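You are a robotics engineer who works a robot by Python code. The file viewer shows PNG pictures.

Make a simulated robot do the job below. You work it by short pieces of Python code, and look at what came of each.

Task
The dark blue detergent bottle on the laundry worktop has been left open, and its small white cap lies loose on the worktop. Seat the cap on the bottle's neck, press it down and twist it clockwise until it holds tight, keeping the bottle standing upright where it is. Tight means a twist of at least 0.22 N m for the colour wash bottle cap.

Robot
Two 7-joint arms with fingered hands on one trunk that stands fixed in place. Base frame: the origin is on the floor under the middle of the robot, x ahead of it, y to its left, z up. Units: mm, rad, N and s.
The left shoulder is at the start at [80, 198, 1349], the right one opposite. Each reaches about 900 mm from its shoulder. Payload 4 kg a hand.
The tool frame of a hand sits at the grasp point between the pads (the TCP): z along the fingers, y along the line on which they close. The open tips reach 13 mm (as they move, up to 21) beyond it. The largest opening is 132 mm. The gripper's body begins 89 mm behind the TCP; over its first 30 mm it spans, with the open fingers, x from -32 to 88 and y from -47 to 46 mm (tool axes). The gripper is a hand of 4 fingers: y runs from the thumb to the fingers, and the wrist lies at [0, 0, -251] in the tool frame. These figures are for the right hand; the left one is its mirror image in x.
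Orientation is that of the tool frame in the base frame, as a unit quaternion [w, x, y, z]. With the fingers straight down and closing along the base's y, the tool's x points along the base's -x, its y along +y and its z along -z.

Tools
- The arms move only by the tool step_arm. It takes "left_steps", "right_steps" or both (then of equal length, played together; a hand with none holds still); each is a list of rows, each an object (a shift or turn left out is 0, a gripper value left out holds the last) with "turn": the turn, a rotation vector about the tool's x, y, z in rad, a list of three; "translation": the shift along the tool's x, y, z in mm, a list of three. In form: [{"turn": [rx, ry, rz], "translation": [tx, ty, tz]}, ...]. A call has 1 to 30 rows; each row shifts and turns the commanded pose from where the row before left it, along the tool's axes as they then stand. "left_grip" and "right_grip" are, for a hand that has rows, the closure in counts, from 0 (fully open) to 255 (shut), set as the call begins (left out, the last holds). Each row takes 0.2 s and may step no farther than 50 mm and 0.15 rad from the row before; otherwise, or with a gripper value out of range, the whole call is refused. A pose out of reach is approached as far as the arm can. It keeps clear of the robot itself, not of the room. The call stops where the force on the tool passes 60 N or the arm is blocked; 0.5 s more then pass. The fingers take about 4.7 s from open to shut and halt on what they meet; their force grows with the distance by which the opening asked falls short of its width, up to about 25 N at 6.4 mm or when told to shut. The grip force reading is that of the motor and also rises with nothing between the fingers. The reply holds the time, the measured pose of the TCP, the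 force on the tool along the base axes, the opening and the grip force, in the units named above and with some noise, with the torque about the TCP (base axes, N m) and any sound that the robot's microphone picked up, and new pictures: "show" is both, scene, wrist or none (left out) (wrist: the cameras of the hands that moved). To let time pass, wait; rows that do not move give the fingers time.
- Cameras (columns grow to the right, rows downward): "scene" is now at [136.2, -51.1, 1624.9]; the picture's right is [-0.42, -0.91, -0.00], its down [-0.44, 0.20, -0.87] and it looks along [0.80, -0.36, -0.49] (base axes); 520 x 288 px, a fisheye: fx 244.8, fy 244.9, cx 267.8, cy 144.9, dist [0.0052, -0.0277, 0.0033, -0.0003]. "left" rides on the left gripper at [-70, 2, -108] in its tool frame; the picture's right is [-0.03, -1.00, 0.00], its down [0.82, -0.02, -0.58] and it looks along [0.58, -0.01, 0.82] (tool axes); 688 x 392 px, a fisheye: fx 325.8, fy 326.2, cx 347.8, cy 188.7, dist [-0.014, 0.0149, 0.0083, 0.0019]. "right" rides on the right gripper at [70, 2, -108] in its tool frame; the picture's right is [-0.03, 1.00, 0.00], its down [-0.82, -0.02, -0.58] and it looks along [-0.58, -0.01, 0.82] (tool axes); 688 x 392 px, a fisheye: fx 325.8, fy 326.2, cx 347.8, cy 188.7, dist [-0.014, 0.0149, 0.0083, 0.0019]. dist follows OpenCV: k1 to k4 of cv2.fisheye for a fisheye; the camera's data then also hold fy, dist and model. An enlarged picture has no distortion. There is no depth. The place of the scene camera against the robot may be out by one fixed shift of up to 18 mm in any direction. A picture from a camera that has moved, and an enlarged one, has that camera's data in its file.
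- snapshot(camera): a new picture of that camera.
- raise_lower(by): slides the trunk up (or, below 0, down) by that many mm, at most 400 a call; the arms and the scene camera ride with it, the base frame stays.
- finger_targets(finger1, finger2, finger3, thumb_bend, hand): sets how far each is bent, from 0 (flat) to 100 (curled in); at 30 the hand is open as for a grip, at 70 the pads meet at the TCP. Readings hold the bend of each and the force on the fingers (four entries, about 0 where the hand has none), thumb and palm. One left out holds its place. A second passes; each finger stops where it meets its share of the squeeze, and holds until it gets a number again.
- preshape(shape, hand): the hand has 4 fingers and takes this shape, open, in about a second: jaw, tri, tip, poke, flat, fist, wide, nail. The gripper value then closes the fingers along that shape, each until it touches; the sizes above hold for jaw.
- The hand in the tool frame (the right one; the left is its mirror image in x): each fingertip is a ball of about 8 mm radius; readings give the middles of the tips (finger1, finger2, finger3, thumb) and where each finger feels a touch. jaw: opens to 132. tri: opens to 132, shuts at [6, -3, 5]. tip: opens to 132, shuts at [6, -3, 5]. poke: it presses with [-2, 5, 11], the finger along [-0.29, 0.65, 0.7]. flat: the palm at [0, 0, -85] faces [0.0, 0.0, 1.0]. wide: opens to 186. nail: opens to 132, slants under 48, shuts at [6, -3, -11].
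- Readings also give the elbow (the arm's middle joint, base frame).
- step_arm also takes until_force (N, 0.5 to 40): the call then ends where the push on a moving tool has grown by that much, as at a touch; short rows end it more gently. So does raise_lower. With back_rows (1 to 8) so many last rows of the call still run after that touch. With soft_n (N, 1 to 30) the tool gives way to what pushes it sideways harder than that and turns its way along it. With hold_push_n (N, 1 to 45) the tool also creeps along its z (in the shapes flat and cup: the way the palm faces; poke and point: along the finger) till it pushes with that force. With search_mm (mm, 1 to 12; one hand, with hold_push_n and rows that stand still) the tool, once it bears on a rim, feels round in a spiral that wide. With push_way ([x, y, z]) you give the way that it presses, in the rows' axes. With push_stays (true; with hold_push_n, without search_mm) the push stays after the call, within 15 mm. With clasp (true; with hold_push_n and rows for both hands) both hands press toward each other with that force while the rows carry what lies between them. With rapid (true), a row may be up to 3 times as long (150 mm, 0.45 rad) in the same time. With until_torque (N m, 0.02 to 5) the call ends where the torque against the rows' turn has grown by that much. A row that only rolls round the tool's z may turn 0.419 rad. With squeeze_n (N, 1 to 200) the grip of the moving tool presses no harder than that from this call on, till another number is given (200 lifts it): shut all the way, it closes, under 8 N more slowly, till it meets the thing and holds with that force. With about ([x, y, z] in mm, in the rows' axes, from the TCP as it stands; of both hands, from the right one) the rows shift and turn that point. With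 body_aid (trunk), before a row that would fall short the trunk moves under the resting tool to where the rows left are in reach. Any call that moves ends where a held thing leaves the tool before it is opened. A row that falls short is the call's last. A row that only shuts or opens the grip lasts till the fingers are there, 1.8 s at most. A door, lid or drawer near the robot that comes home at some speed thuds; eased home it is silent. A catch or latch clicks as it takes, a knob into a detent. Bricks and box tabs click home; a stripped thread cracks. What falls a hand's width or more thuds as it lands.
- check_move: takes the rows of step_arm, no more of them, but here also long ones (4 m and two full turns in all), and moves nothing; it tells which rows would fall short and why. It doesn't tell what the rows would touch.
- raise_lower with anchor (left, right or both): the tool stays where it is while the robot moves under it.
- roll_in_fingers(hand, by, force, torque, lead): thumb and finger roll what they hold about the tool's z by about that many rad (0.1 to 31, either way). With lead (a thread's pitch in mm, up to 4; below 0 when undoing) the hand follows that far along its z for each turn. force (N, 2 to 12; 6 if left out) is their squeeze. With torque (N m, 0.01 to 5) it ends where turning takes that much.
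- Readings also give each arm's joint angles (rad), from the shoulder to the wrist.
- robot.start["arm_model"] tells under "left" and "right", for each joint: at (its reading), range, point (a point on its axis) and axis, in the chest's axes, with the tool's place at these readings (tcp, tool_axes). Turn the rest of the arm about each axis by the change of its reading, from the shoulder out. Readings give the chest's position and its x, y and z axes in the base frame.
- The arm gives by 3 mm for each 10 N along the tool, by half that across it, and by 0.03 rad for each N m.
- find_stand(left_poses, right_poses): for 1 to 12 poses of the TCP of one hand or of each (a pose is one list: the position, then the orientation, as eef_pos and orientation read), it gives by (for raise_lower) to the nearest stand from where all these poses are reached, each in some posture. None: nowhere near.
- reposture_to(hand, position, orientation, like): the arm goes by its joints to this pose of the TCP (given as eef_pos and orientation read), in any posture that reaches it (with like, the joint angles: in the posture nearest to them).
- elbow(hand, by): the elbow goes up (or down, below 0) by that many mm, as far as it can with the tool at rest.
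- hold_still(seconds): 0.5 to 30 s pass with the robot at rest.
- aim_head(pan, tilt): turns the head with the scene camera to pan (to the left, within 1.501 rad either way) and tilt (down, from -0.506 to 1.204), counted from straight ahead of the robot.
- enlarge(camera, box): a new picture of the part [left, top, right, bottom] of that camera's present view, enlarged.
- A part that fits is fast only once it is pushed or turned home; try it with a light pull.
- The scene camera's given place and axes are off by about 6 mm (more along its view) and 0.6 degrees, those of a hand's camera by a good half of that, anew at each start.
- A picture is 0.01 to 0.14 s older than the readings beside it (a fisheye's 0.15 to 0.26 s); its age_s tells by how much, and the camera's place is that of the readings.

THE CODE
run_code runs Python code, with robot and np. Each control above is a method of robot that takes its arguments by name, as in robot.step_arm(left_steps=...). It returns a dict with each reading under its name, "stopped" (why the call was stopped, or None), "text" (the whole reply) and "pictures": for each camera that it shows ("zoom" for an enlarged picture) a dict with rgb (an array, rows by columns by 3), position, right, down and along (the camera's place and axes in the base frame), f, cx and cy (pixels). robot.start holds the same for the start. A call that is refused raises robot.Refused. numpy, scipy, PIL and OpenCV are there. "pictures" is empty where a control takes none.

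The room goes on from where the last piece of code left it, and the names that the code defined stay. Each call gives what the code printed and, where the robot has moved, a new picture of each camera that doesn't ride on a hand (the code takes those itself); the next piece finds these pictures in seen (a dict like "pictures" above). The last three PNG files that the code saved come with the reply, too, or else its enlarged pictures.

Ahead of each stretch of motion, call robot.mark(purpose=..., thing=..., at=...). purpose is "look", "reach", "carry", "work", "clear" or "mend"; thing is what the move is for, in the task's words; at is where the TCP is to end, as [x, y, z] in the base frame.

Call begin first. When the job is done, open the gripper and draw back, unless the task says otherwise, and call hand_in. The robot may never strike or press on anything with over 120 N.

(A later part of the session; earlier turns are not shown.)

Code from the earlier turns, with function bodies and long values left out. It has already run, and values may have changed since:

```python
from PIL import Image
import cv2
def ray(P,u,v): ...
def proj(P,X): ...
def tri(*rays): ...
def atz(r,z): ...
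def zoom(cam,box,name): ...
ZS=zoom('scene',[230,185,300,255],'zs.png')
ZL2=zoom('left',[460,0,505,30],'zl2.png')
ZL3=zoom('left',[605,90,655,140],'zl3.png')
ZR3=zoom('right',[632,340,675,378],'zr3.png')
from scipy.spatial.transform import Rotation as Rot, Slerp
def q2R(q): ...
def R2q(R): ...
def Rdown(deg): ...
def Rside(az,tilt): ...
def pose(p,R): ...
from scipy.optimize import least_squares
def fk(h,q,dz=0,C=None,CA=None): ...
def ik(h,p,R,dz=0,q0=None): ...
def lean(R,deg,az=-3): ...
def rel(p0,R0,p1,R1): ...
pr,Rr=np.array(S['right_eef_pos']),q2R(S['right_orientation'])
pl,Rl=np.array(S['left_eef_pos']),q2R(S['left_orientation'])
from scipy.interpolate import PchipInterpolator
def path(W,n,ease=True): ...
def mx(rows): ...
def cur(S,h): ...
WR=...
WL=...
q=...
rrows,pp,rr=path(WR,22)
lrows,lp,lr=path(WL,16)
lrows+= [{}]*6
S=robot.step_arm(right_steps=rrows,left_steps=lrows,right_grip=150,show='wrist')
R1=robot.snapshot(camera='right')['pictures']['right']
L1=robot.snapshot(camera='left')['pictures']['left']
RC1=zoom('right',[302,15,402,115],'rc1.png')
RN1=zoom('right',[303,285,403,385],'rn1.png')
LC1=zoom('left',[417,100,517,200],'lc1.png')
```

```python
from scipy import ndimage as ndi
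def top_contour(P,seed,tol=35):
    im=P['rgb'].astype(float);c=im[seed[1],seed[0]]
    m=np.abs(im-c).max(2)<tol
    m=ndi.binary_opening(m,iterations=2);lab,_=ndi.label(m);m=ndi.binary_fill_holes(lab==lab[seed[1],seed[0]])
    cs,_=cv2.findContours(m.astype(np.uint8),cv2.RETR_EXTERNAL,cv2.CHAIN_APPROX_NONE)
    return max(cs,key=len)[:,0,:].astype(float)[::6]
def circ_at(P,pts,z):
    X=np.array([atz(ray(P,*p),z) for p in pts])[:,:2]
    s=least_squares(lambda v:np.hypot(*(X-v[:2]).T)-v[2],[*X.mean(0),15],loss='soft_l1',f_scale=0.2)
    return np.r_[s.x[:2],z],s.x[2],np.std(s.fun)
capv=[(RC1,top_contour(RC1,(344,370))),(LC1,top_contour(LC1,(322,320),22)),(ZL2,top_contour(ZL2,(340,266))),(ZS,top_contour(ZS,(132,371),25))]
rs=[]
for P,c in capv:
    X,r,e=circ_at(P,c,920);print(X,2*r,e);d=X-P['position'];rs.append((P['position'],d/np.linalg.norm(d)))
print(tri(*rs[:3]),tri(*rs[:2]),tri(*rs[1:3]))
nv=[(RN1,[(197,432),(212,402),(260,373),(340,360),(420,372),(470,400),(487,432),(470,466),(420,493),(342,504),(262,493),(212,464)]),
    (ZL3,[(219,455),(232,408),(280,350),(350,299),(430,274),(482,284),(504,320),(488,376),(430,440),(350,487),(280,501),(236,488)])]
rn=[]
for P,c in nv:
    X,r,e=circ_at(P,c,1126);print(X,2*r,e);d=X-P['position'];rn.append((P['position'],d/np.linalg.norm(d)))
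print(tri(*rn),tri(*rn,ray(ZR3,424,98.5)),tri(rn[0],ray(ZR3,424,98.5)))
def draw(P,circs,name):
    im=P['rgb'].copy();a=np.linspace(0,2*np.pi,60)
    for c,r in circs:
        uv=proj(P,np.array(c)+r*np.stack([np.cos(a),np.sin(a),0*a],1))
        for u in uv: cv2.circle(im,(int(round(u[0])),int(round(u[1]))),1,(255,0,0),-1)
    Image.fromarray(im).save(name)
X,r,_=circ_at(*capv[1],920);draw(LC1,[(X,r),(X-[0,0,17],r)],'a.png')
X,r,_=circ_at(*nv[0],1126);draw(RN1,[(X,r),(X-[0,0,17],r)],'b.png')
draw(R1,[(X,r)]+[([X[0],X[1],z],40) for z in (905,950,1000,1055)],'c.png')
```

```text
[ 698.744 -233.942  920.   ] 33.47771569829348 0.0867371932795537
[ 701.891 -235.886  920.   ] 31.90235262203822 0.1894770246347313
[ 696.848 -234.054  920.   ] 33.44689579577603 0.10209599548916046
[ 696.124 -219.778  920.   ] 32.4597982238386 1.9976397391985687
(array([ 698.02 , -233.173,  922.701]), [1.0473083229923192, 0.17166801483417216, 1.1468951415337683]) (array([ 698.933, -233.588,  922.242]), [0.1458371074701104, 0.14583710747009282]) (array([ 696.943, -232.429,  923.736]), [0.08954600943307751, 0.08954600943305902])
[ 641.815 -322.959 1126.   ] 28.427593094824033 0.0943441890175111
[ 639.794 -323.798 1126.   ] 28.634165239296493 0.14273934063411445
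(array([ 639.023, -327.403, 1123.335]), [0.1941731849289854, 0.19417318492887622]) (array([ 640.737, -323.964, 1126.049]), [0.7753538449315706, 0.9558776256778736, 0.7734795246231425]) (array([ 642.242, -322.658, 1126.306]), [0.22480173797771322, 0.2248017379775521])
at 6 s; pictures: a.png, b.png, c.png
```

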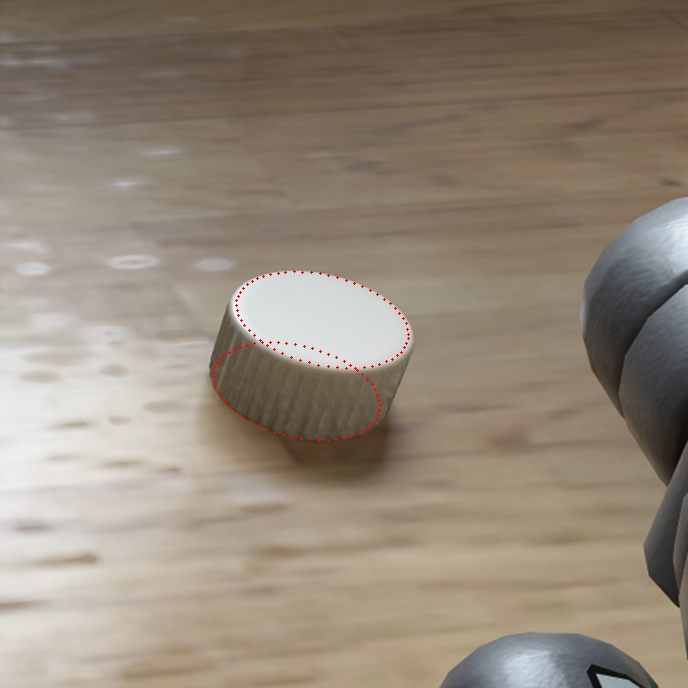

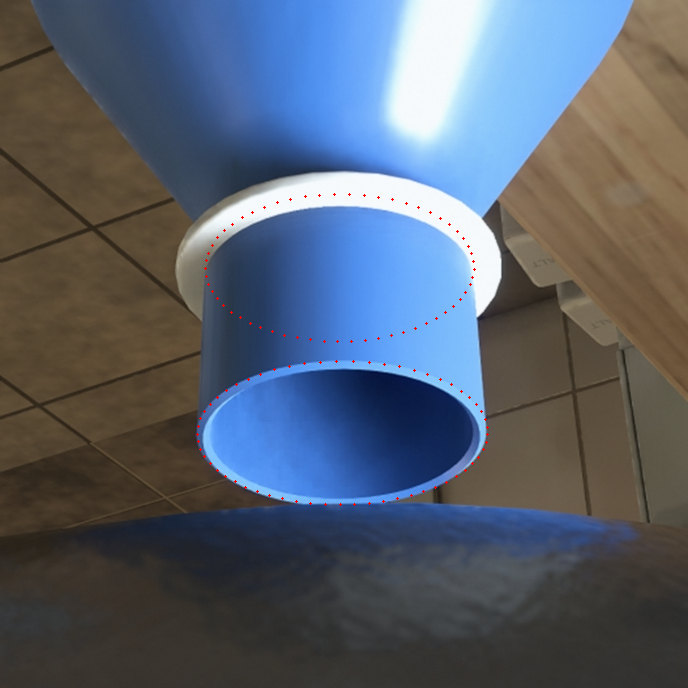

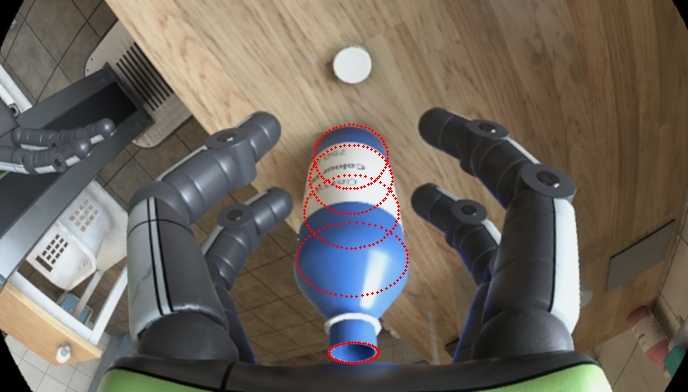

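```python
rows,_,_=path([cur(S,'right'),([698.5,-233.5,950],Rdown(60))],8)
print(robot.check_move(right_steps=rows)['text'])
S=robot.step_arm(right_steps=rows,right_grip=165)
def show(S,h='right'):
    print('t',S['time'],'stopped',S['stopped'])
    for l in S['text'].split('\n'):
        if not l.startswith(('left' if h=='right' else 'right' if h=='left' else '#','head','chest axes','time')): print(l)
show(S);S2=S
R2=robot.snapshot(camera='right')['pictures']['right']
Image.fromarray(R2['rgb']).save('r2.png')
RC2=zoom('right',[230,30,470,270],'rc2.png')
LC2=zoom('left',[410,60,540,190],'lc2.png')
```

```text
every row is in reach
right fingertips at the last pose, as now bent (base frame): [[739.0, -235.0, 944.0], [721.0, -266.0, 944.0], [660.0, -231.0, 944.0], [678.0, -200.0, 944.0]]
t 7.5 stopped None
right_eef_pos: [700.5, -233.1, 949.7]
right_orientation: [-0.001, 0.865, 0.502, 0.001]
right_wrist_force: [0.5, 0.1, -0.6]
right_torque: [0.02, 0.01, 0.02]
right_finger_gap: 46.9
right_grip_force: 0.1
right_shape: jaw
right_bend: [56.0, 56.0, 56.0, 56.0]
right_finger forces: [0.0, 0.0, 0.0, 0.1, 0.0, 0.1]
right_fingertips: [[17.9, 31.4, 4.3], [-17.4, 31.5, 4.9], [-17.5, -31.3, 5.4], [18.4, -31.2, 5.4]]
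right_joint angles: [0.058, 1.066, -0.012, 0.602, 2.466, 2.032, 2.925]
right_elbow: [391.8, -214.9, 1210.9]
right joints allow a turn about the tool's z of: [0.0, -5.934]
trunk travel left (down, up): [-754.0, 86.0]
chest position: [3.4, -0.2, 1344.3]
rc2.png 2.49 times; it has an f, cx and cy of its own (688, 688, 3)
lc2.png 4.04 times; it has an f, cx and cy of its own (688, 688, 3)
at 8 s; pictures: scene, r2.png, rc2.png, lc2.png
```

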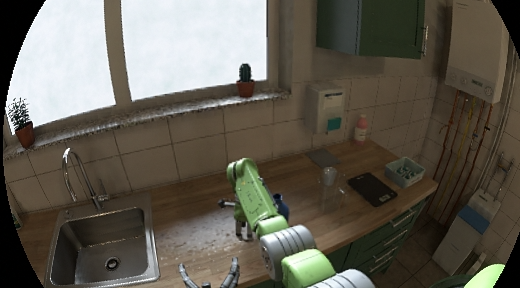

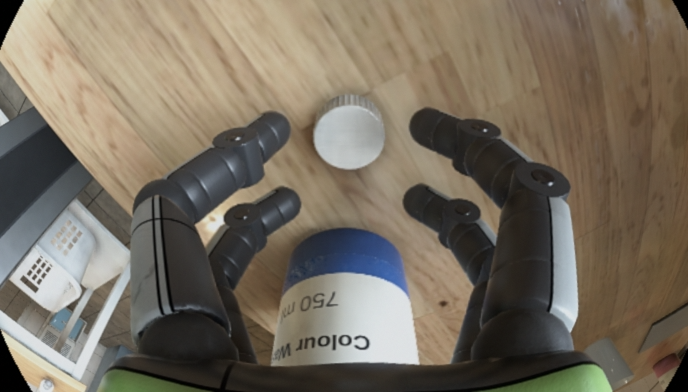

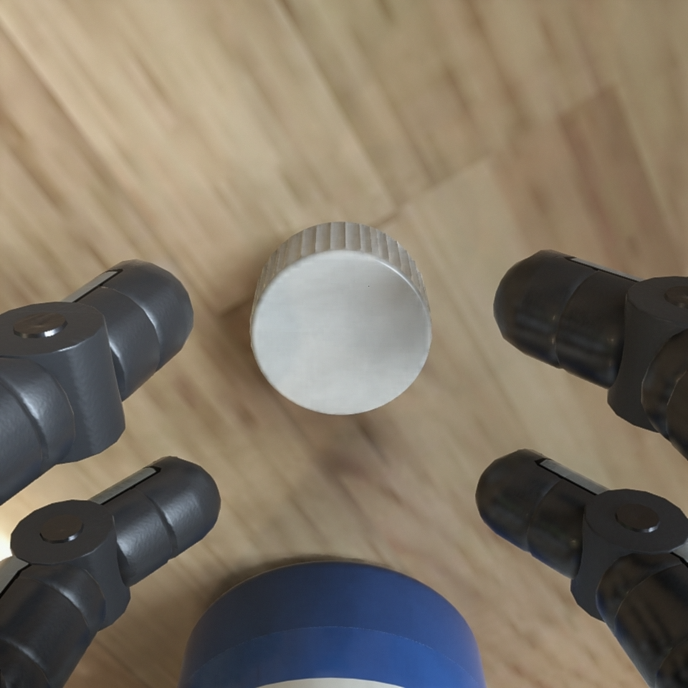

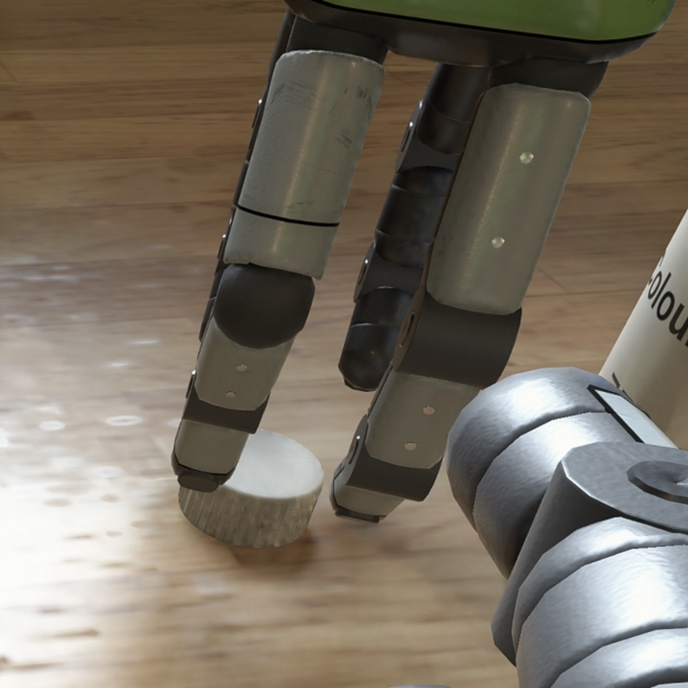

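```python
p,R=cur(S,'right')
tips=np.array([[18,31.4,5],[-18,31.4,5],[-18,-31.4,5],[18,-31.4,5]])
def drawtips(P,p,R,tips,name,off=(0,0,0)):
    im=cv2.resize(P['rgb'],None,fx=1.5,fy=1.5,interpolation=cv2.INTER_CUBIC)
    for t in tips:
        X=p+R@(np.array(t)+off);d=X-P['position'];d/=np.linalg.norm(d);a=np.cross(d,[0,0,1]);a/=np.linalg.norm(a);b=np.cross(d,a)
        for th in np.linspace(0,2*np.pi,40):
            u=proj(P,X+8*(a*np.cos(th)+b*np.sin(th)))[0]*1.5;cv2.circle(im,(int(round(u[0])),int(round(u[1]))),1,(255,0,0),-1)
        print(proj(P,X))
    Image.fromarray(im).save(name)
print(R.T@(RC2['position']-p))
drawtips(RC2,p,R,tips,'a.png');drawtips(LC2,p,R,tips,'b.png')
c2=[(252,335),(262,297),(295,262),(341,250),(388,262),(420,296),(431,333),(420,372),(388,403),(341,414),(295,404),(262,372)]
X,r,e=circ_at(RC2,c2,922);print(X,2*r,e)
d=X-RC2['position'];r2=(RC2['position'],d/np.linalg.norm(d))
print(tri(rs[0],r2),tri(rs[1],r2))
for z in (920,922,924): print(z,circ_at(RC2,c2,z),circ_at(*capv[0],z))
```

```text
[  69.332    1.822 -107.412]
[[546.95  303.107]]
[[521.524 494.855]]
[[162.979 501.657]]
[[126.988 312.807]]
[[219.209 313.697]]
[[356.946 340.297]]
[[350.734 466.526]]
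[[194.276 432.967]]
[ 701.713 -231.772  922.   ] 33.04921674164865 0.15498375759613953
(array([ 698.145, -236.455,  910.146]), [0.6448575170178867, 0.6448575170178448]) (array([ 700.82 , -233.748,  920.519]), [1.29358888285683, 1.2935888828569058])
920 (array([ 701.2  , -232.624,  920.   ]), np.float64(16.76904748472115), np.float64(0.15729743060036555)) (array([ 698.744, -233.942,  920.   ]), np.float64(16.73885784914674), np.float64(0.0867371932795537))
922 (array([ 701.713, -231.772,  922.   ]), np.float64(16.524608370824325), np.float64(0.15498375759613953)) (array([ 698.974, -233.507,  922.   ]), np.float64(16.623731579186305), np.float64(0.0861404466984058))
924 (array([ 702.225, -230.92 ,  924.   ]), np.float64(16.28017380299107), np.float64(0.1526711688784438)) (array([ 699.203, -233.071,  924.   ]), np.float64(16.508605350066425), np.float64(0.08554370518438438))
at 8 s; pictures: a.png, b.png
```

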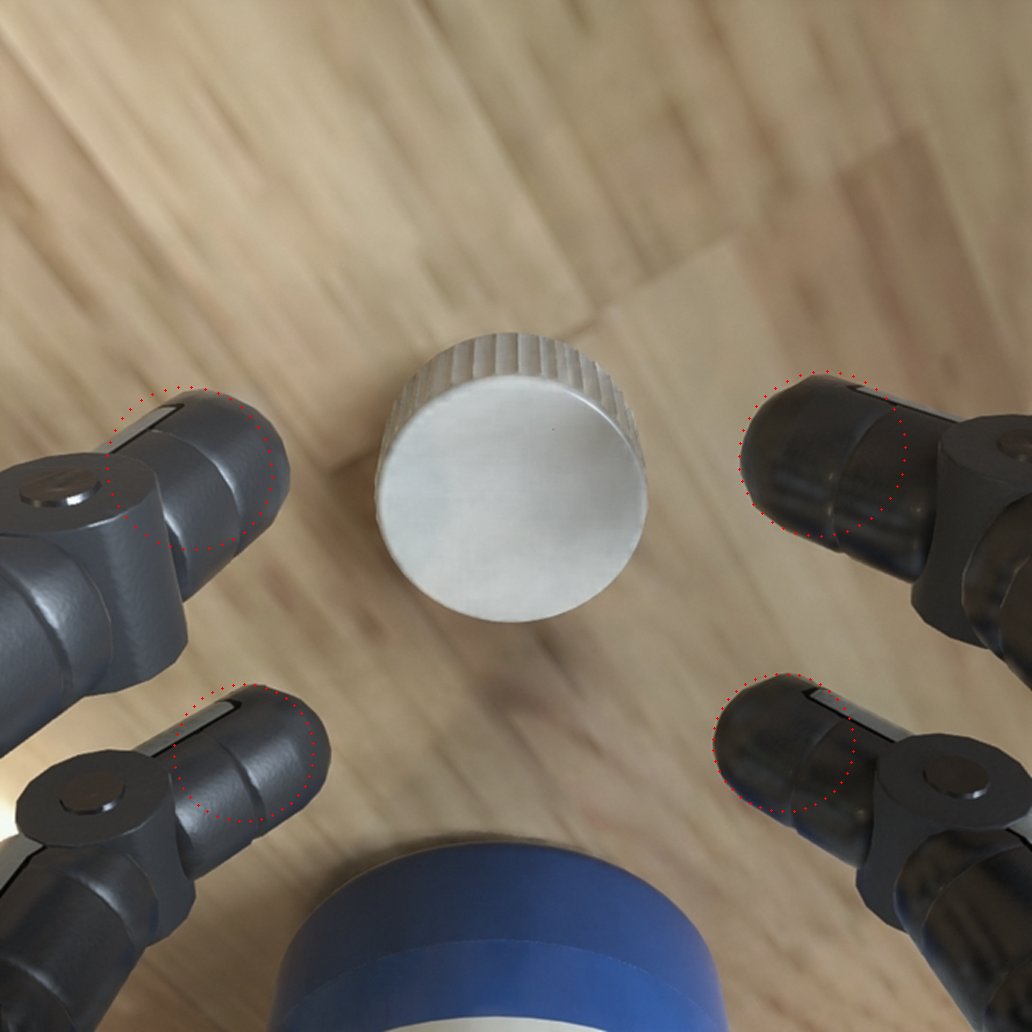

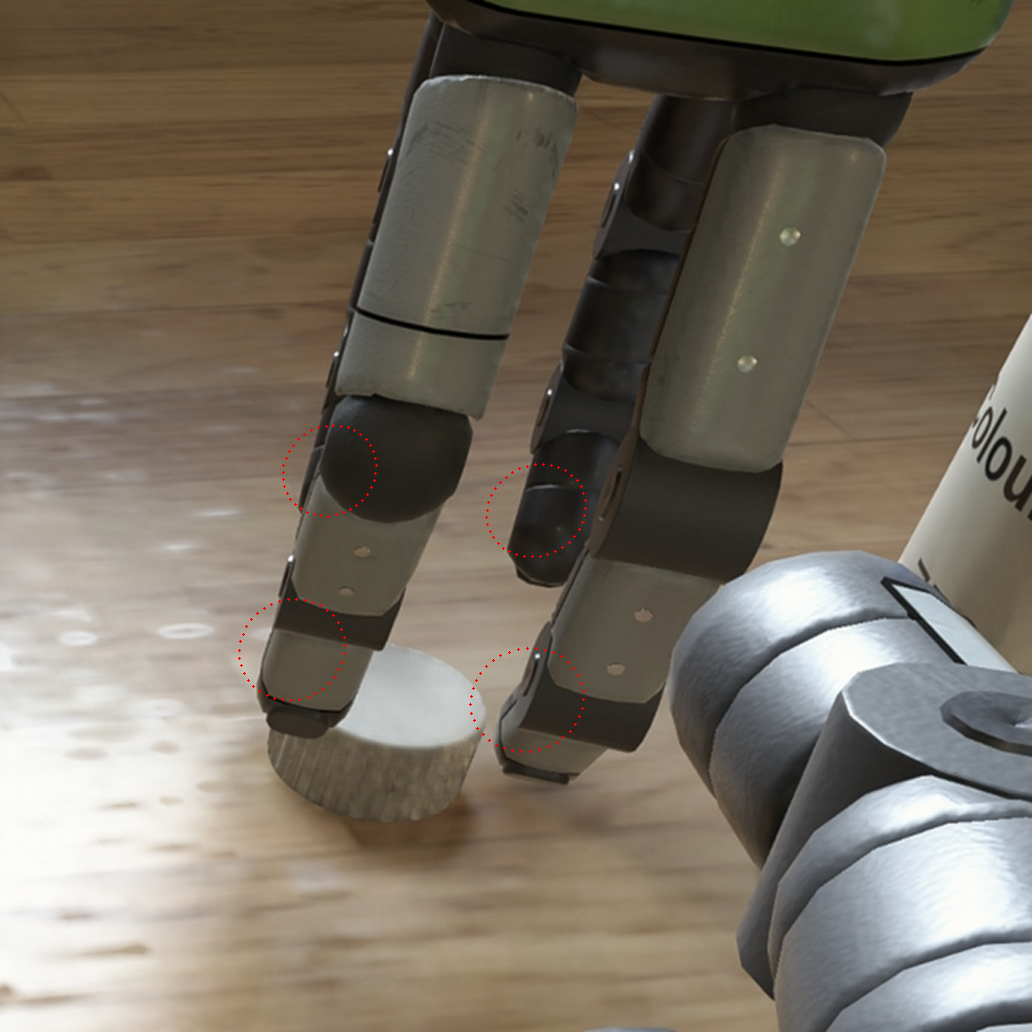

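```python
X1,_,_=circ_at(*capv[1],920);u1=proj(LC1,X1)[0]
u2=np.array([(u1[0]-LC1['cx'])/LC1['f']*LC2['f']+LC2['cx'],(u1[1]-LC1['cy'])/LC1['f']*LC2['f']+LC2['cy']]);print(u1,u2)
print(LC1['position'],LC2['position'],LC1['along'],LC2['along'])
for off in [(0,0),(13,15),(15,19)]:
    X,e=tri(ray(LC2,*(u2-off)),r2);print(off,X,e,R.T@(X-p))
for i in range(4):
    s=robot.snapshot(camera='right');print(s['text'][:100],s['pictures']['right']['position'],s['pictures']['right']['along'])
```

```text
[321.313 318.002] [259.485 459.416]
[ 437.6  -45.9 1119.1] [ 437.7  -46.  1119.5] [ 0.714 -0.141 -0.685] [ 0.715 -0.141 -0.685]
(0, 0) [ 700.882 -233.685  920.925] [1.3996459430271273, 1.399645943027155] [-0.397  0.643 28.773]
(13, 15) [ 702.446 -230.654  925.253] [0.25725470623553637, 0.25725470623554025] [ 3.023  0.494 24.455]
(15, 19) [ 702.785 -230.04   926.379] [0.12944160365543741, 0.1294416036554583] [ 3.726  0.483 23.331]
taken [ 736.4 -174.1 1057.3] [-0.301 -0.491 -0.817]
taken [ 736.4 -174.1 1057.3] [-0.301 -0.491 -0.817]
taken [ 736.4 -174.1 1057.3] [-0.301 -0.491 -0.817]
taken [ 736.4 -174.1 1057.3] [-0.301 -0.491 -0.817]
at 8 s; pictures: none, as the robot has not moved
```

```python
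rows=[{'translation':[2.5*w,-0.2*w,26.5*w]} for w in (0.2,0.2,0.2,0.18,0.14,0.08)]
print(robot.check_move(right_steps=rows)['text'])
S=robot.step_arm(right_steps=rows,until_force=4);show(S);S3=S
RC3=zoom('right',[230,60,470,300],'rc3.png')
LC3=zoom('left',[410,80,540,210],'lc3.png')
```

```text
every row is in reach
right fingertips at the last pose, as now bent (base frame): [[737.0, -230.0, 918.0], [719.0, -262.0, 917.0], [665.0, -231.0, 917.0], [683.0, -200.0, 917.0]]
t 9.0 stopped None
right_eef_pos: [702.6, -231.2, 923.3]
right_orientation: [0.0, 0.865, 0.503, 0.001]
right_wrist_force: [0.5, 1.0, 3.6]
right_torque: [-0.02, -0.03, -0.02]
right_finger_gap: 47.1
right_grip_force: 0.1
right_shape: jaw
right_bend: [56.0, 56.0, 56.0, 56.0]
right_finger forces: [0.3, 1.2, 1.8, 0.0, 0.1, 0.1]
right_fingertips: [[17.9, 31.4, 4.3], [-17.4, 31.5, 4.9], [-17.5, -31.3, 5.4], [18.4, -31.2, 5.4]]
right_touch: [[16.4, 30.3, 13.7], [-19.9, 31.5, 14.4], [-20.5, -30.9, 14.4], -]
right_joint angles: [0.054, 1.134, -0.099, 0.517, 2.545, 1.878, 3.005]
right_elbow: [396.1, -216.7, 1220.5]
right joints allow a turn about the tool's z of: [0.0, -6.109]
trunk travel left (down, up): [-754.0, 86.0]
chest position: [2.8, 0.1, 1344.4]
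rc3.png 2.57 times; it has an f, cx and cy of its own (688, 688, 3)
lc3.png 4.15 times; it has an f, cx and cy of its own (688, 688, 3)
at 9 s; pictures: scene, rc3.png, lc3.png
```

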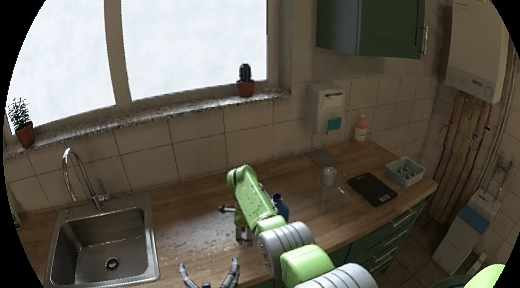

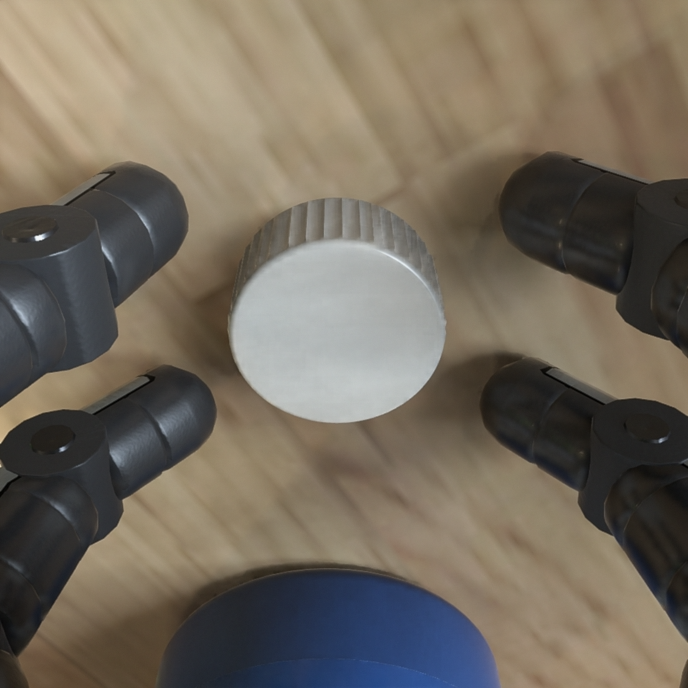

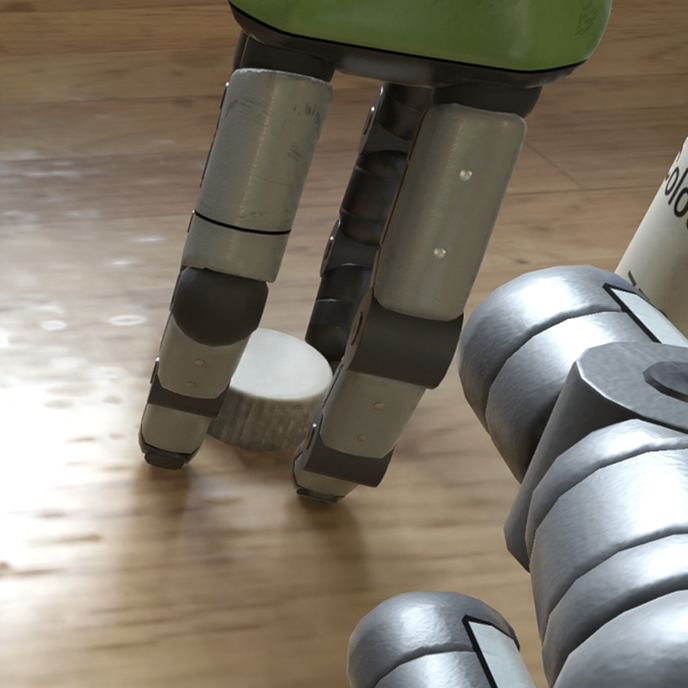

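```python
p,R=cur(S,'right')
c3=[(230,333),(240,291),(280,252),(337,239),(395,251),(434,290),(445,330),(433,373),(395,409),(337,422),(280,410),(241,373)]
for z in (924.5,925.5,926.5):
    X,r,e=circ_at(RC3,c3,z);print(X,2*r,e,R.T@(X-p),'| earlier',2*circ_at(RC2,c2,z)[1],2*circ_at(*capv[0],z)[1])
print(R.T@(RC3['position']-p))
X,r,e=circ_at(RC3,c3,925.5);draw(RC3,[(X,r),(X-[0,0,16.5],r)],'a.png')
drawtips(RC3,p,R,tips,'b.png')
```

```text
[ 702.339 -230.894  924.5  ] 33.28846028344447 0.141873857765116 [ 0.138 -0.377 -1.2  ] | earlier 32.43813175432038 32.95964759835298
[ 702.669 -230.342  925.5  ] 32.98195389511748 0.1405638287526976 [ 0.783 -0.362 -2.199] | earlier 32.19370178175928 32.84452141013603
[ 703.    -229.791  926.5  ] 32.675442365929456 0.13925387677573245 [ 1.428 -0.347 -3.198] | earlier 31.94927412831317 32.72939524304924
[  70.118    1.275 -109.578]
[[550.362 207.567]]
[[525.013 402.502]]
[[160.384 410.101]]
[[124.673 217.838]]
at 9 s; pictures: a.png, b.png
```

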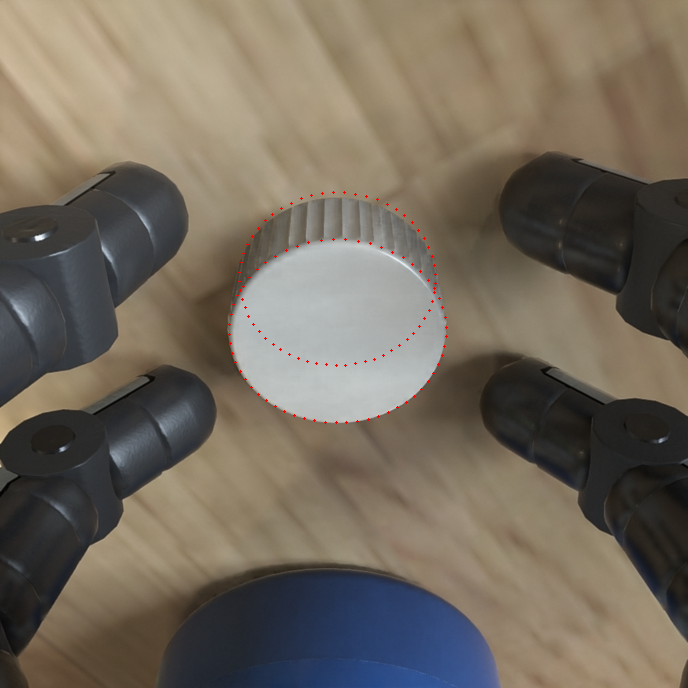

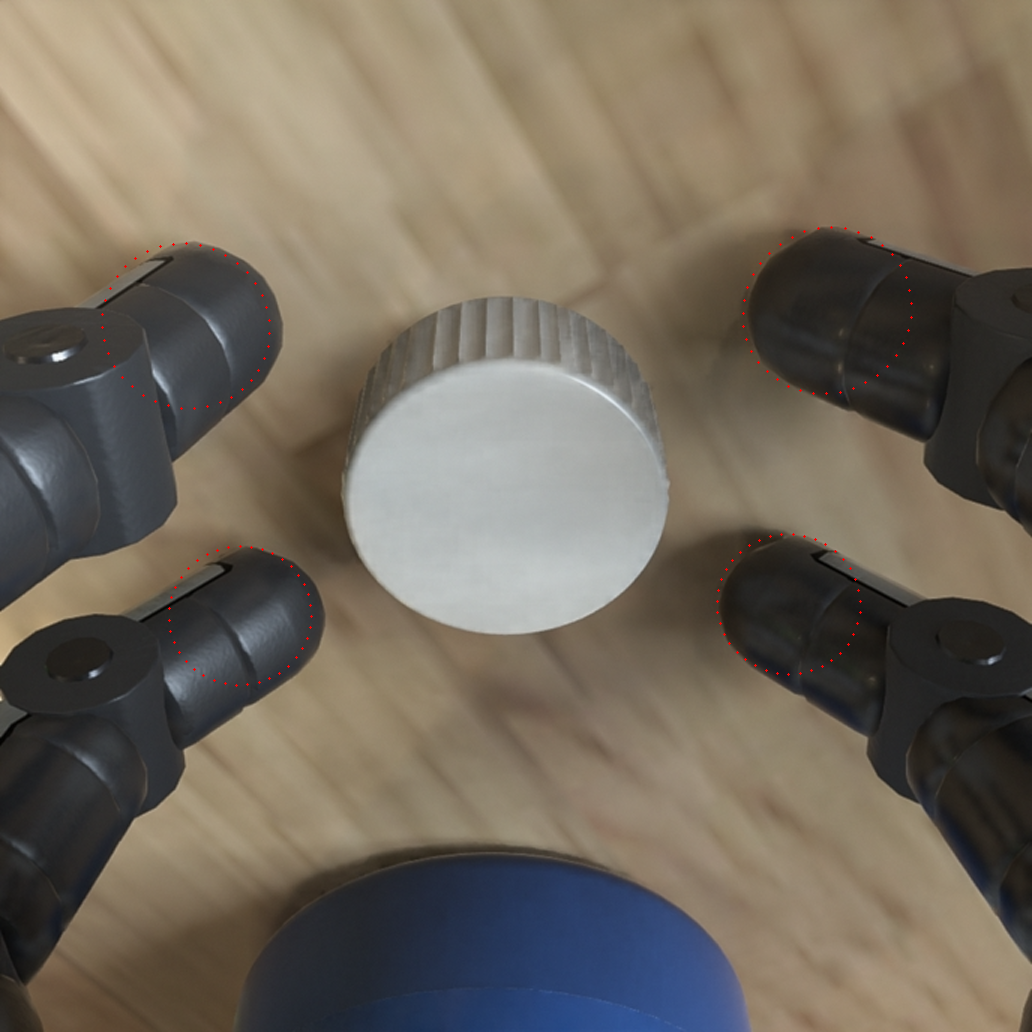

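```python
rows=[{'translation':[0,-1.0,-1.8]}]+[{}]*7
S=robot.step_arm(right_steps=rows,right_grip=255,squeeze_n=15);show(S);S4=S
RC4=zoom('right',[230,60,470,300],'rc4.png')
LC4=zoom('left',[410,80,540,210],'lc4.png')
```

```text
t 11.1 stopped None
right_eef_pos: [701.0, -229.5, 924.3]
right_orientation: [-0.001, 0.865, 0.503, 0.002]
right_wrist_force: [-1.2, 1.3, 4.8]
right_mean force: [0.02, -0.13, 2.8]
right_torque: [0.09, 0.02, 0.01]
right_finger_gap: 7.8
right_grip_force: 3.3
right_shape: jaw
right_bend: [66.0, 64.0, 65.0, 70.0]
right_finger forces: [0.9, 1.1, 0.2, 0.0, 5.7, 0.1]
right_fingertips: [[18.4, 13.9, 4.7], [-17.8, 18.0, 5.5], [-17.9, -15.5, 4.5], [19.4, -8.7, 5.9]]
right_touch: [[12.9, 11.1, 8.3], [-14.6, 12.9, 4.8], -, [16.4, -9.9, 12.8]]
right_joint angles: [0.054, 1.124, -0.093, 0.527, 2.539, 1.89, 3.002]
right_elbow: [392.4, -215.8, 1217.4]
right joints allow a turn about the tool's z of: [0.0, -6.109]
trunk travel left (down, up): [-754.0, 86.0]
chest position: [1.3, -0.8, 1344.8]
rc4.png 2.57 times; it has an f, cx and cy of its own (688, 688, 3)
lc4.png 4.15 times; it has an f, cx and cy of its own (688, 688, 3)
at 11 s; pictures: scene, rc4.png, lc4.png
```

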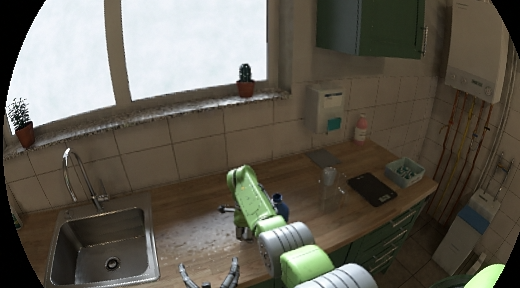

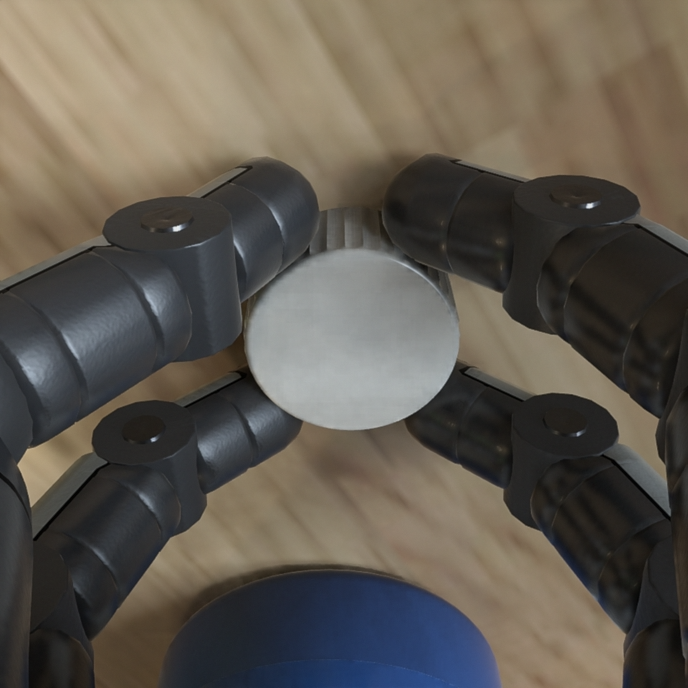

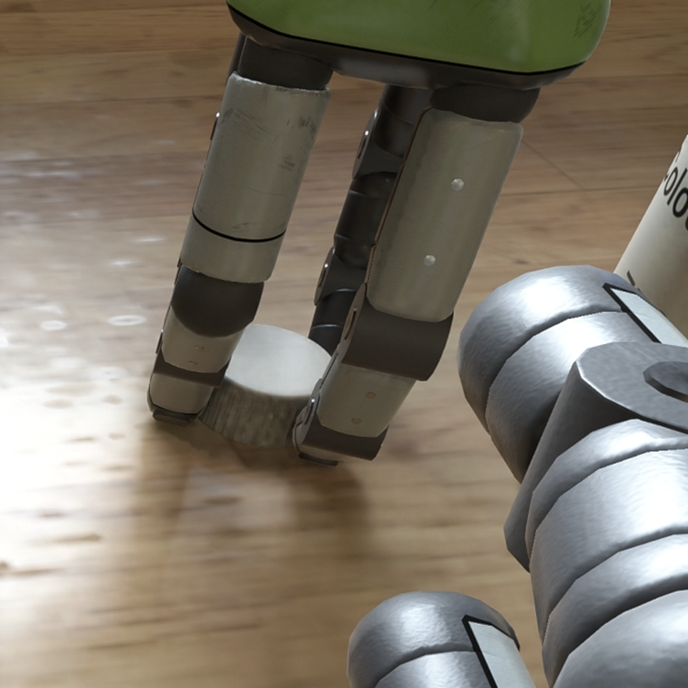

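```python
S=robot.hold_still(seconds=0.5);show(S)
RC4=zoom('right',[230,60,470,300],'rc4.png')
```

```text
t 11.6 stopped None
right_eef_pos: [699.3, -230.7, 923.4]
right_orientation: [-0.001, 0.865, 0.503, 0.0]
right_wrist_force: [-0.4, 1.2, 1.4]
right_mean force: [-0.8, 0.16, 3.44]
right_torque: [-0.01, 0.03, -0.02]
right_finger_gap: 6.0
right_grip_force: 14.9
right_shape: jaw
right_bend: [71.0, 66.0, 67.0, 73.0]
right_finger forces: [17.1, 14.1, 17.7, 0.0, 0.0, 0.0]
right_fingertips: [[18.1, 6.5, 3.0], [-17.7, 15.9, 3.3], [-17.6, -13.3, 4.5], [19.2, -4.6, 2.8]]
right_touch: [[16.0, 3.9, 7.4], [-14.8, 12.0, 4.7], [-15.9, -10.2, 4.9], -]
right_joint angles: [0.054, 1.127, -0.094, 0.524, 2.539, 1.888, 3.002]
right_elbow: [392.4, -215.8, 1217.4]
trunk travel left (down, up): [-754.0, 86.0]
chest position: [3.7, -1.3, 1344.3]
rc4.png 2.57 times; it has an f, cx and cy of its own (688, 688, 3)
at 12 s; pictures: scene, rc4.png
```

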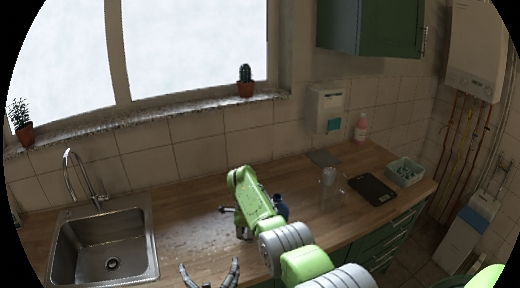

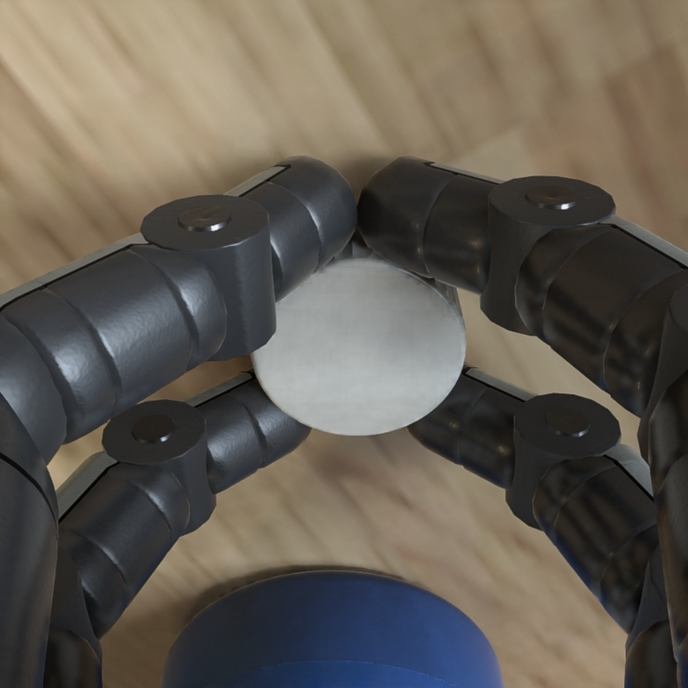

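```python
LC4=zoom('left',[430,110,510,190],'lc4.png')
robot.mark(purpose='carry',thing='small white cap',at=[642,-323,1140])
rows=[{'translation':[0,0,-d]} for d in (4,8,14,20,20,14)]
S=robot.step_arm(right_steps=rows);show(S);S5=S
p,R=cur(S,'right')
RC5=zoom('right',[270,100,430,260],'rc5.png')
u=proj(L1,p+R@[0,0,6])[0];print(u)
LC5=zoom('left',[int(u[0]-40),int(u[1]-40),int(u[0]+40),int(u[1]+40)],'lc5.png')
```

```text
lc4.png 7.04 times; it has an f, cx and cy of its own (688, 688, 3)
t 13.3 stopped None
right_eef_pos: [701.2, -231.9, 1004.3]
right_orientation: [0.0, 0.865, 0.501, 0.002]
right_wrist_force: [-0.7, 0.3, -0.2]
right_torque: [-0.05, -0.02, 0.01]
right_finger_gap: 6.9
right_grip_force: 10.5
right_shape: jaw
right_bend: [71.0, 65.0, 67.0, 71.0]
right_finger forces: [13.2, 10.2, 13.3, 0.1, 0.1, 0.0]
right_fingertips: [[17.6, 7.1, 4.7], [-18.6, 15.9, 5.2], [-17.4, -14.1, 4.7], [19.2, -4.6, 2.8]]
right_touch: [[15.3, 3.7, 4.8], [-15.4, 12.9, 5.4], [-14.5, -9.9, 4.8], -]
right_joint angles: [0.056, 1.033, 0.115, 0.654, 2.335, 2.253, 2.794]
right_elbow: [389.4, -215.1, 1220.7]
right joints allow a turn about the tool's z of: [0.175, -5.934]
trunk travel left (down, up): [-754.0, 86.0]
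chest position: [3.8, -1.3, 1344.3]
rc5.png 4.10 times; it has an f, cx and cy of its own (688, 688, 3)
[482.215  81.033]
lc5.png 6.15 times; it has an f, cx and cy of its own (688, 688, 3)
at 13 s; pictures: scene, lc4.png, rc5.png, lc5.png
```

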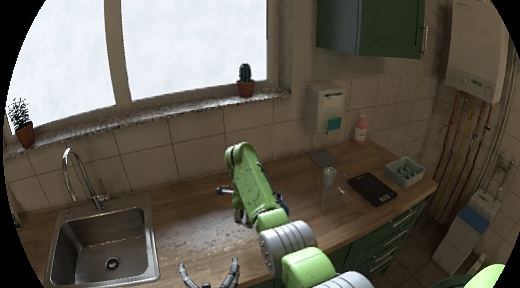

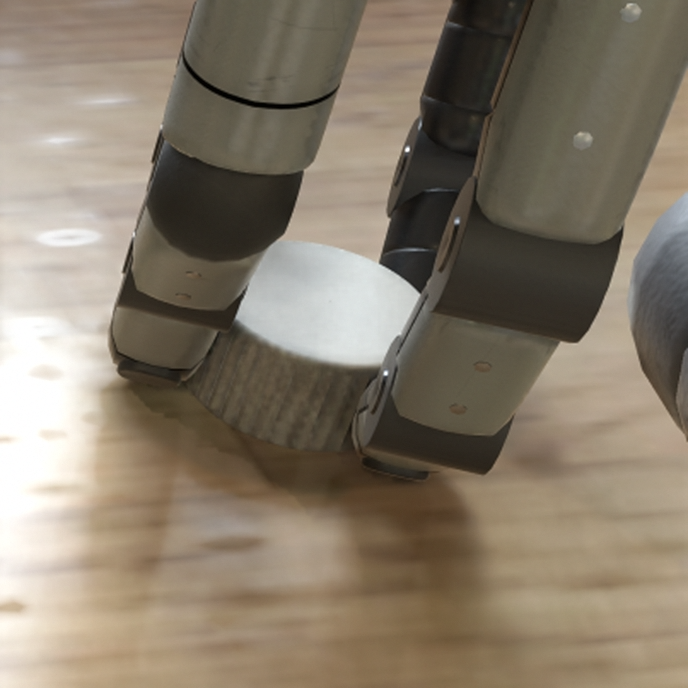

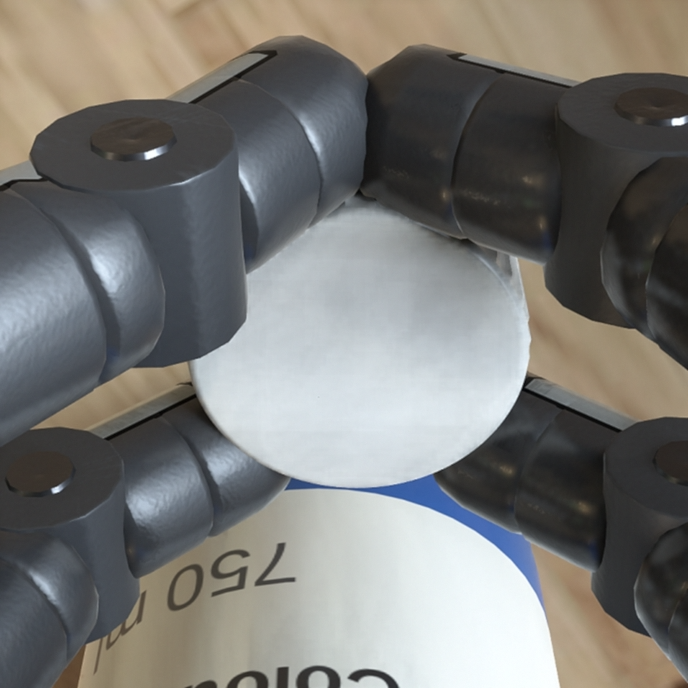

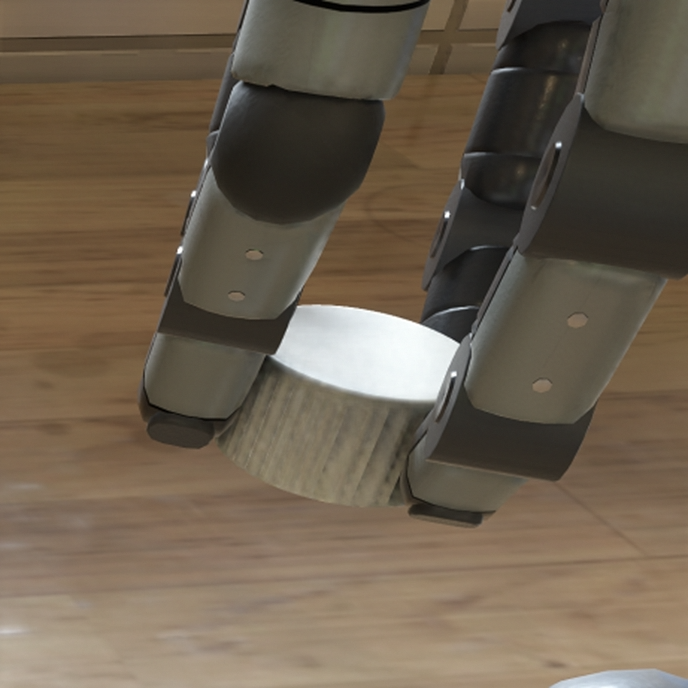

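```python
def crop(P,box,name,k=3,gain=None):
    im=Image.fromarray(P['rgb']).crop(box);im=im.resize((im.width*k,im.height*k),Image.BICUBIC);im.save(name)
def circ3(c,n,r,N=360):
    n=n/np.linalg.norm(n);a=np.cross(n,[1,0,0]);a/=np.linalg.norm(a);b=np.cross(n,a);t=np.linspace(0,2*np.pi,N)[:,None]
    return c+r*(a*np.cos(t)+b*np.sin(t))
def overlay(P,curves,box,name,k=3):
    im=Image.fromarray(P['rgb']).crop(box);im=np.array(im.resize((im.width*k,im.height*k),Image.BICUBIC))
    for X in curves:
        for u in (proj(P,X)+0.5-box[:2])*k: cv2.circle(im,(int(u[0]),int(u[1])),1,(255,0,0),-1)
    Image.fromarray(im).save(name)
crop(LC5,(190,260,500,540),'a.png')
crop(RC5,(170,170,550,510),'b.png')
```

```text
at 13 s; pictures: a.png, b.png
```

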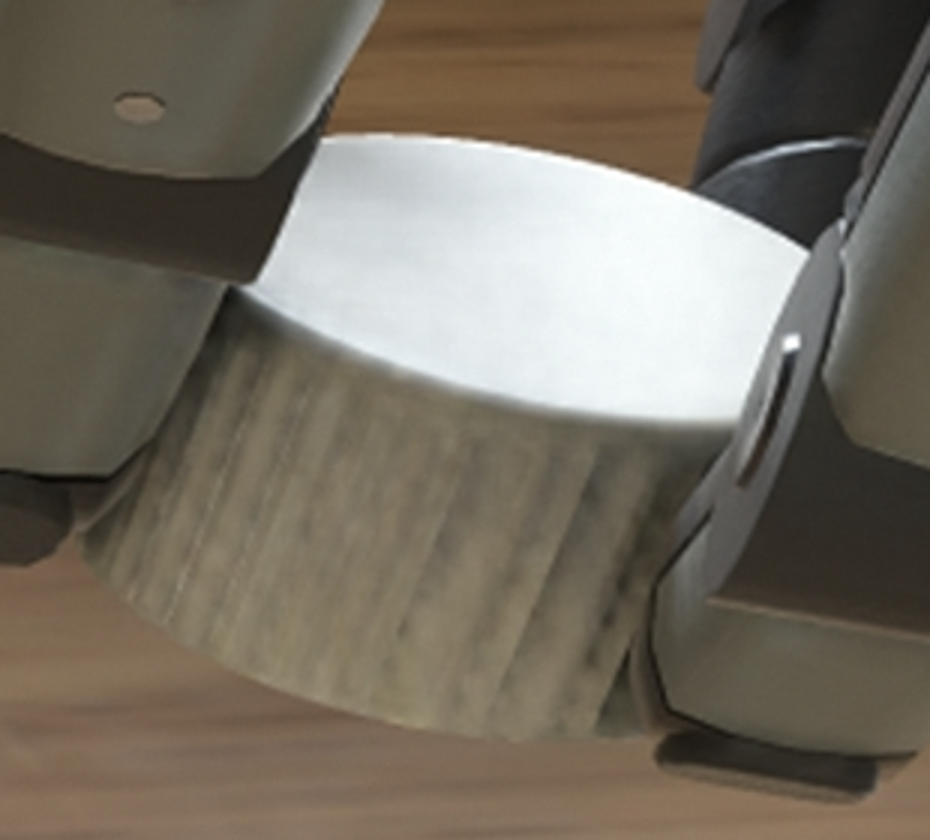

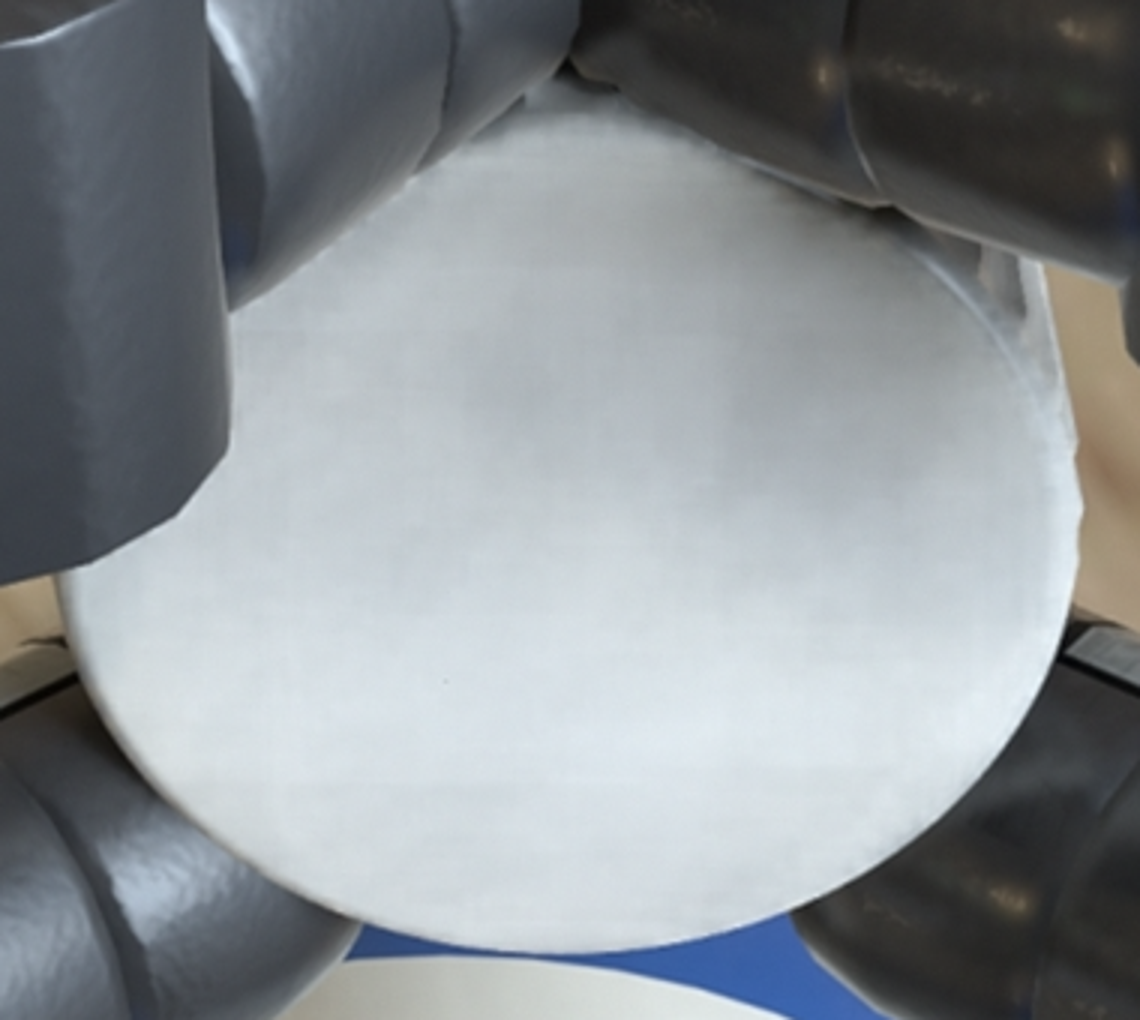

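```python
def dcurve(P,X,pts):
    uv=proj(P,X);a=uv[:-1];d=uv[1:]-a;out=[]
    for q in np.array(pts,float):
        t=np.clip(((q-a)*d).sum(1)/(d*d).sum(1),0,1);e=q-(a+t[:,None]*d);i=np.argmin((e*e).sum(1))
        out.append((d[i,0]*e[i,1]-d[i,1]*e[i,0])/np.linalg.norm(d[i]))
    return np.array(out)
def un(pts,box,k=3): return np.array(pts,float)/k+box[:2]-0.5
b=(190,260,500,540)
top5=un([(322,137),(400,134),(500,142),(600,160),(690,190),(810,252),(245,298),(320,340),(400,374),(480,401),(560,418),(650,428),(730,430)],b)
bot5=un([(80,552),(125,603),(215,662),(300,698),(400,725),(500,740),(590,742),(640,736)],b)
X0=p+R@[-2,1,0]
for fixr in (None,16.2):
    def f(v):
        n=np.array([v[3],v[4],1]);n/=np.linalg.norm(n);c=v[:3]
        return np.r_[dcurve(LC5,circ3(c,n,v[5]),top5),dcurve(LC5,circ3(c-v[6]*n,n,v[5]+0.6),bot5),(np.linalg.norm(c-LC5['position'])-np.linalg.norm(X0-LC5['position'])),0 if fixr is None else 20*(v[5]-fixr)]
    s=least_squares(f,[*X0-[0,2,2],0,0,16.3,15]);v=s.x;n=np.array([v[3],v[4],1]);n/=np.linalg.norm(n)
    print(v,np.std(s.fun),'axis in tool',R.T@-n,'c',R.T@(v[:3]-p))
overlay(LC5,[circ3(v[:3],n,v[5],90),circ3(v[:3]-v[6]*n,n,v[5]+.6,90)]+[v[:3]+16.5*np.array([np.cos(a),np.sin(a),0])-np.outer(np.linspace(0,15,20),[0,0,1]) for a in np.radians([110,130,150,170])],b,'a.png')
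b2=(170,170,550,510)
rt=un([(58,590),(78,672),(150,790),(250,868),(360,920),(460,945),(570,953),(690,940),(790,912),(900,850),(1000,752),(1062,640),(1077,560),(1030,375),(985,305),(920,240),(575,108)],b2)
def f(v):
    n=np.array([v[3],v[4],1]);return dcurve(RC5,circ3(v[:3],n,16.4),rt)
s=least_squares(f,[*X0,0,0]);v=s.x;n=np.array([v[3],v[4],1]);n/=np.linalg.norm(n)
print(v,np.std(s.fun),'axis in tool',R.T@-n,'c',R.T@(v[:3]-p),R.T@(RC5['position']-p))
```

```text
[ 698.297 -237.059 1002.83    -0.037   -0.026   16.181   15.611] 0.35641488573239544 axis in tool [0.038 0.017 0.999] c [-5.924  0.046  1.45 ]
[ 698.311 -237.075 1002.822   -0.036   -0.027   16.199   15.606] 0.35689850660122274 axis in tool [0.038 0.016 0.999] c [-5.931  0.066  1.457]
[ 701.189 -235.578 1005.18    -0.039   -0.001] 0.9751170614486616 axis in tool [0.017 0.032 0.999] c [-3.192  1.823 -0.888] [  68.792    1.315 -107.36 ]
at 13 s; pictures: a.png
```

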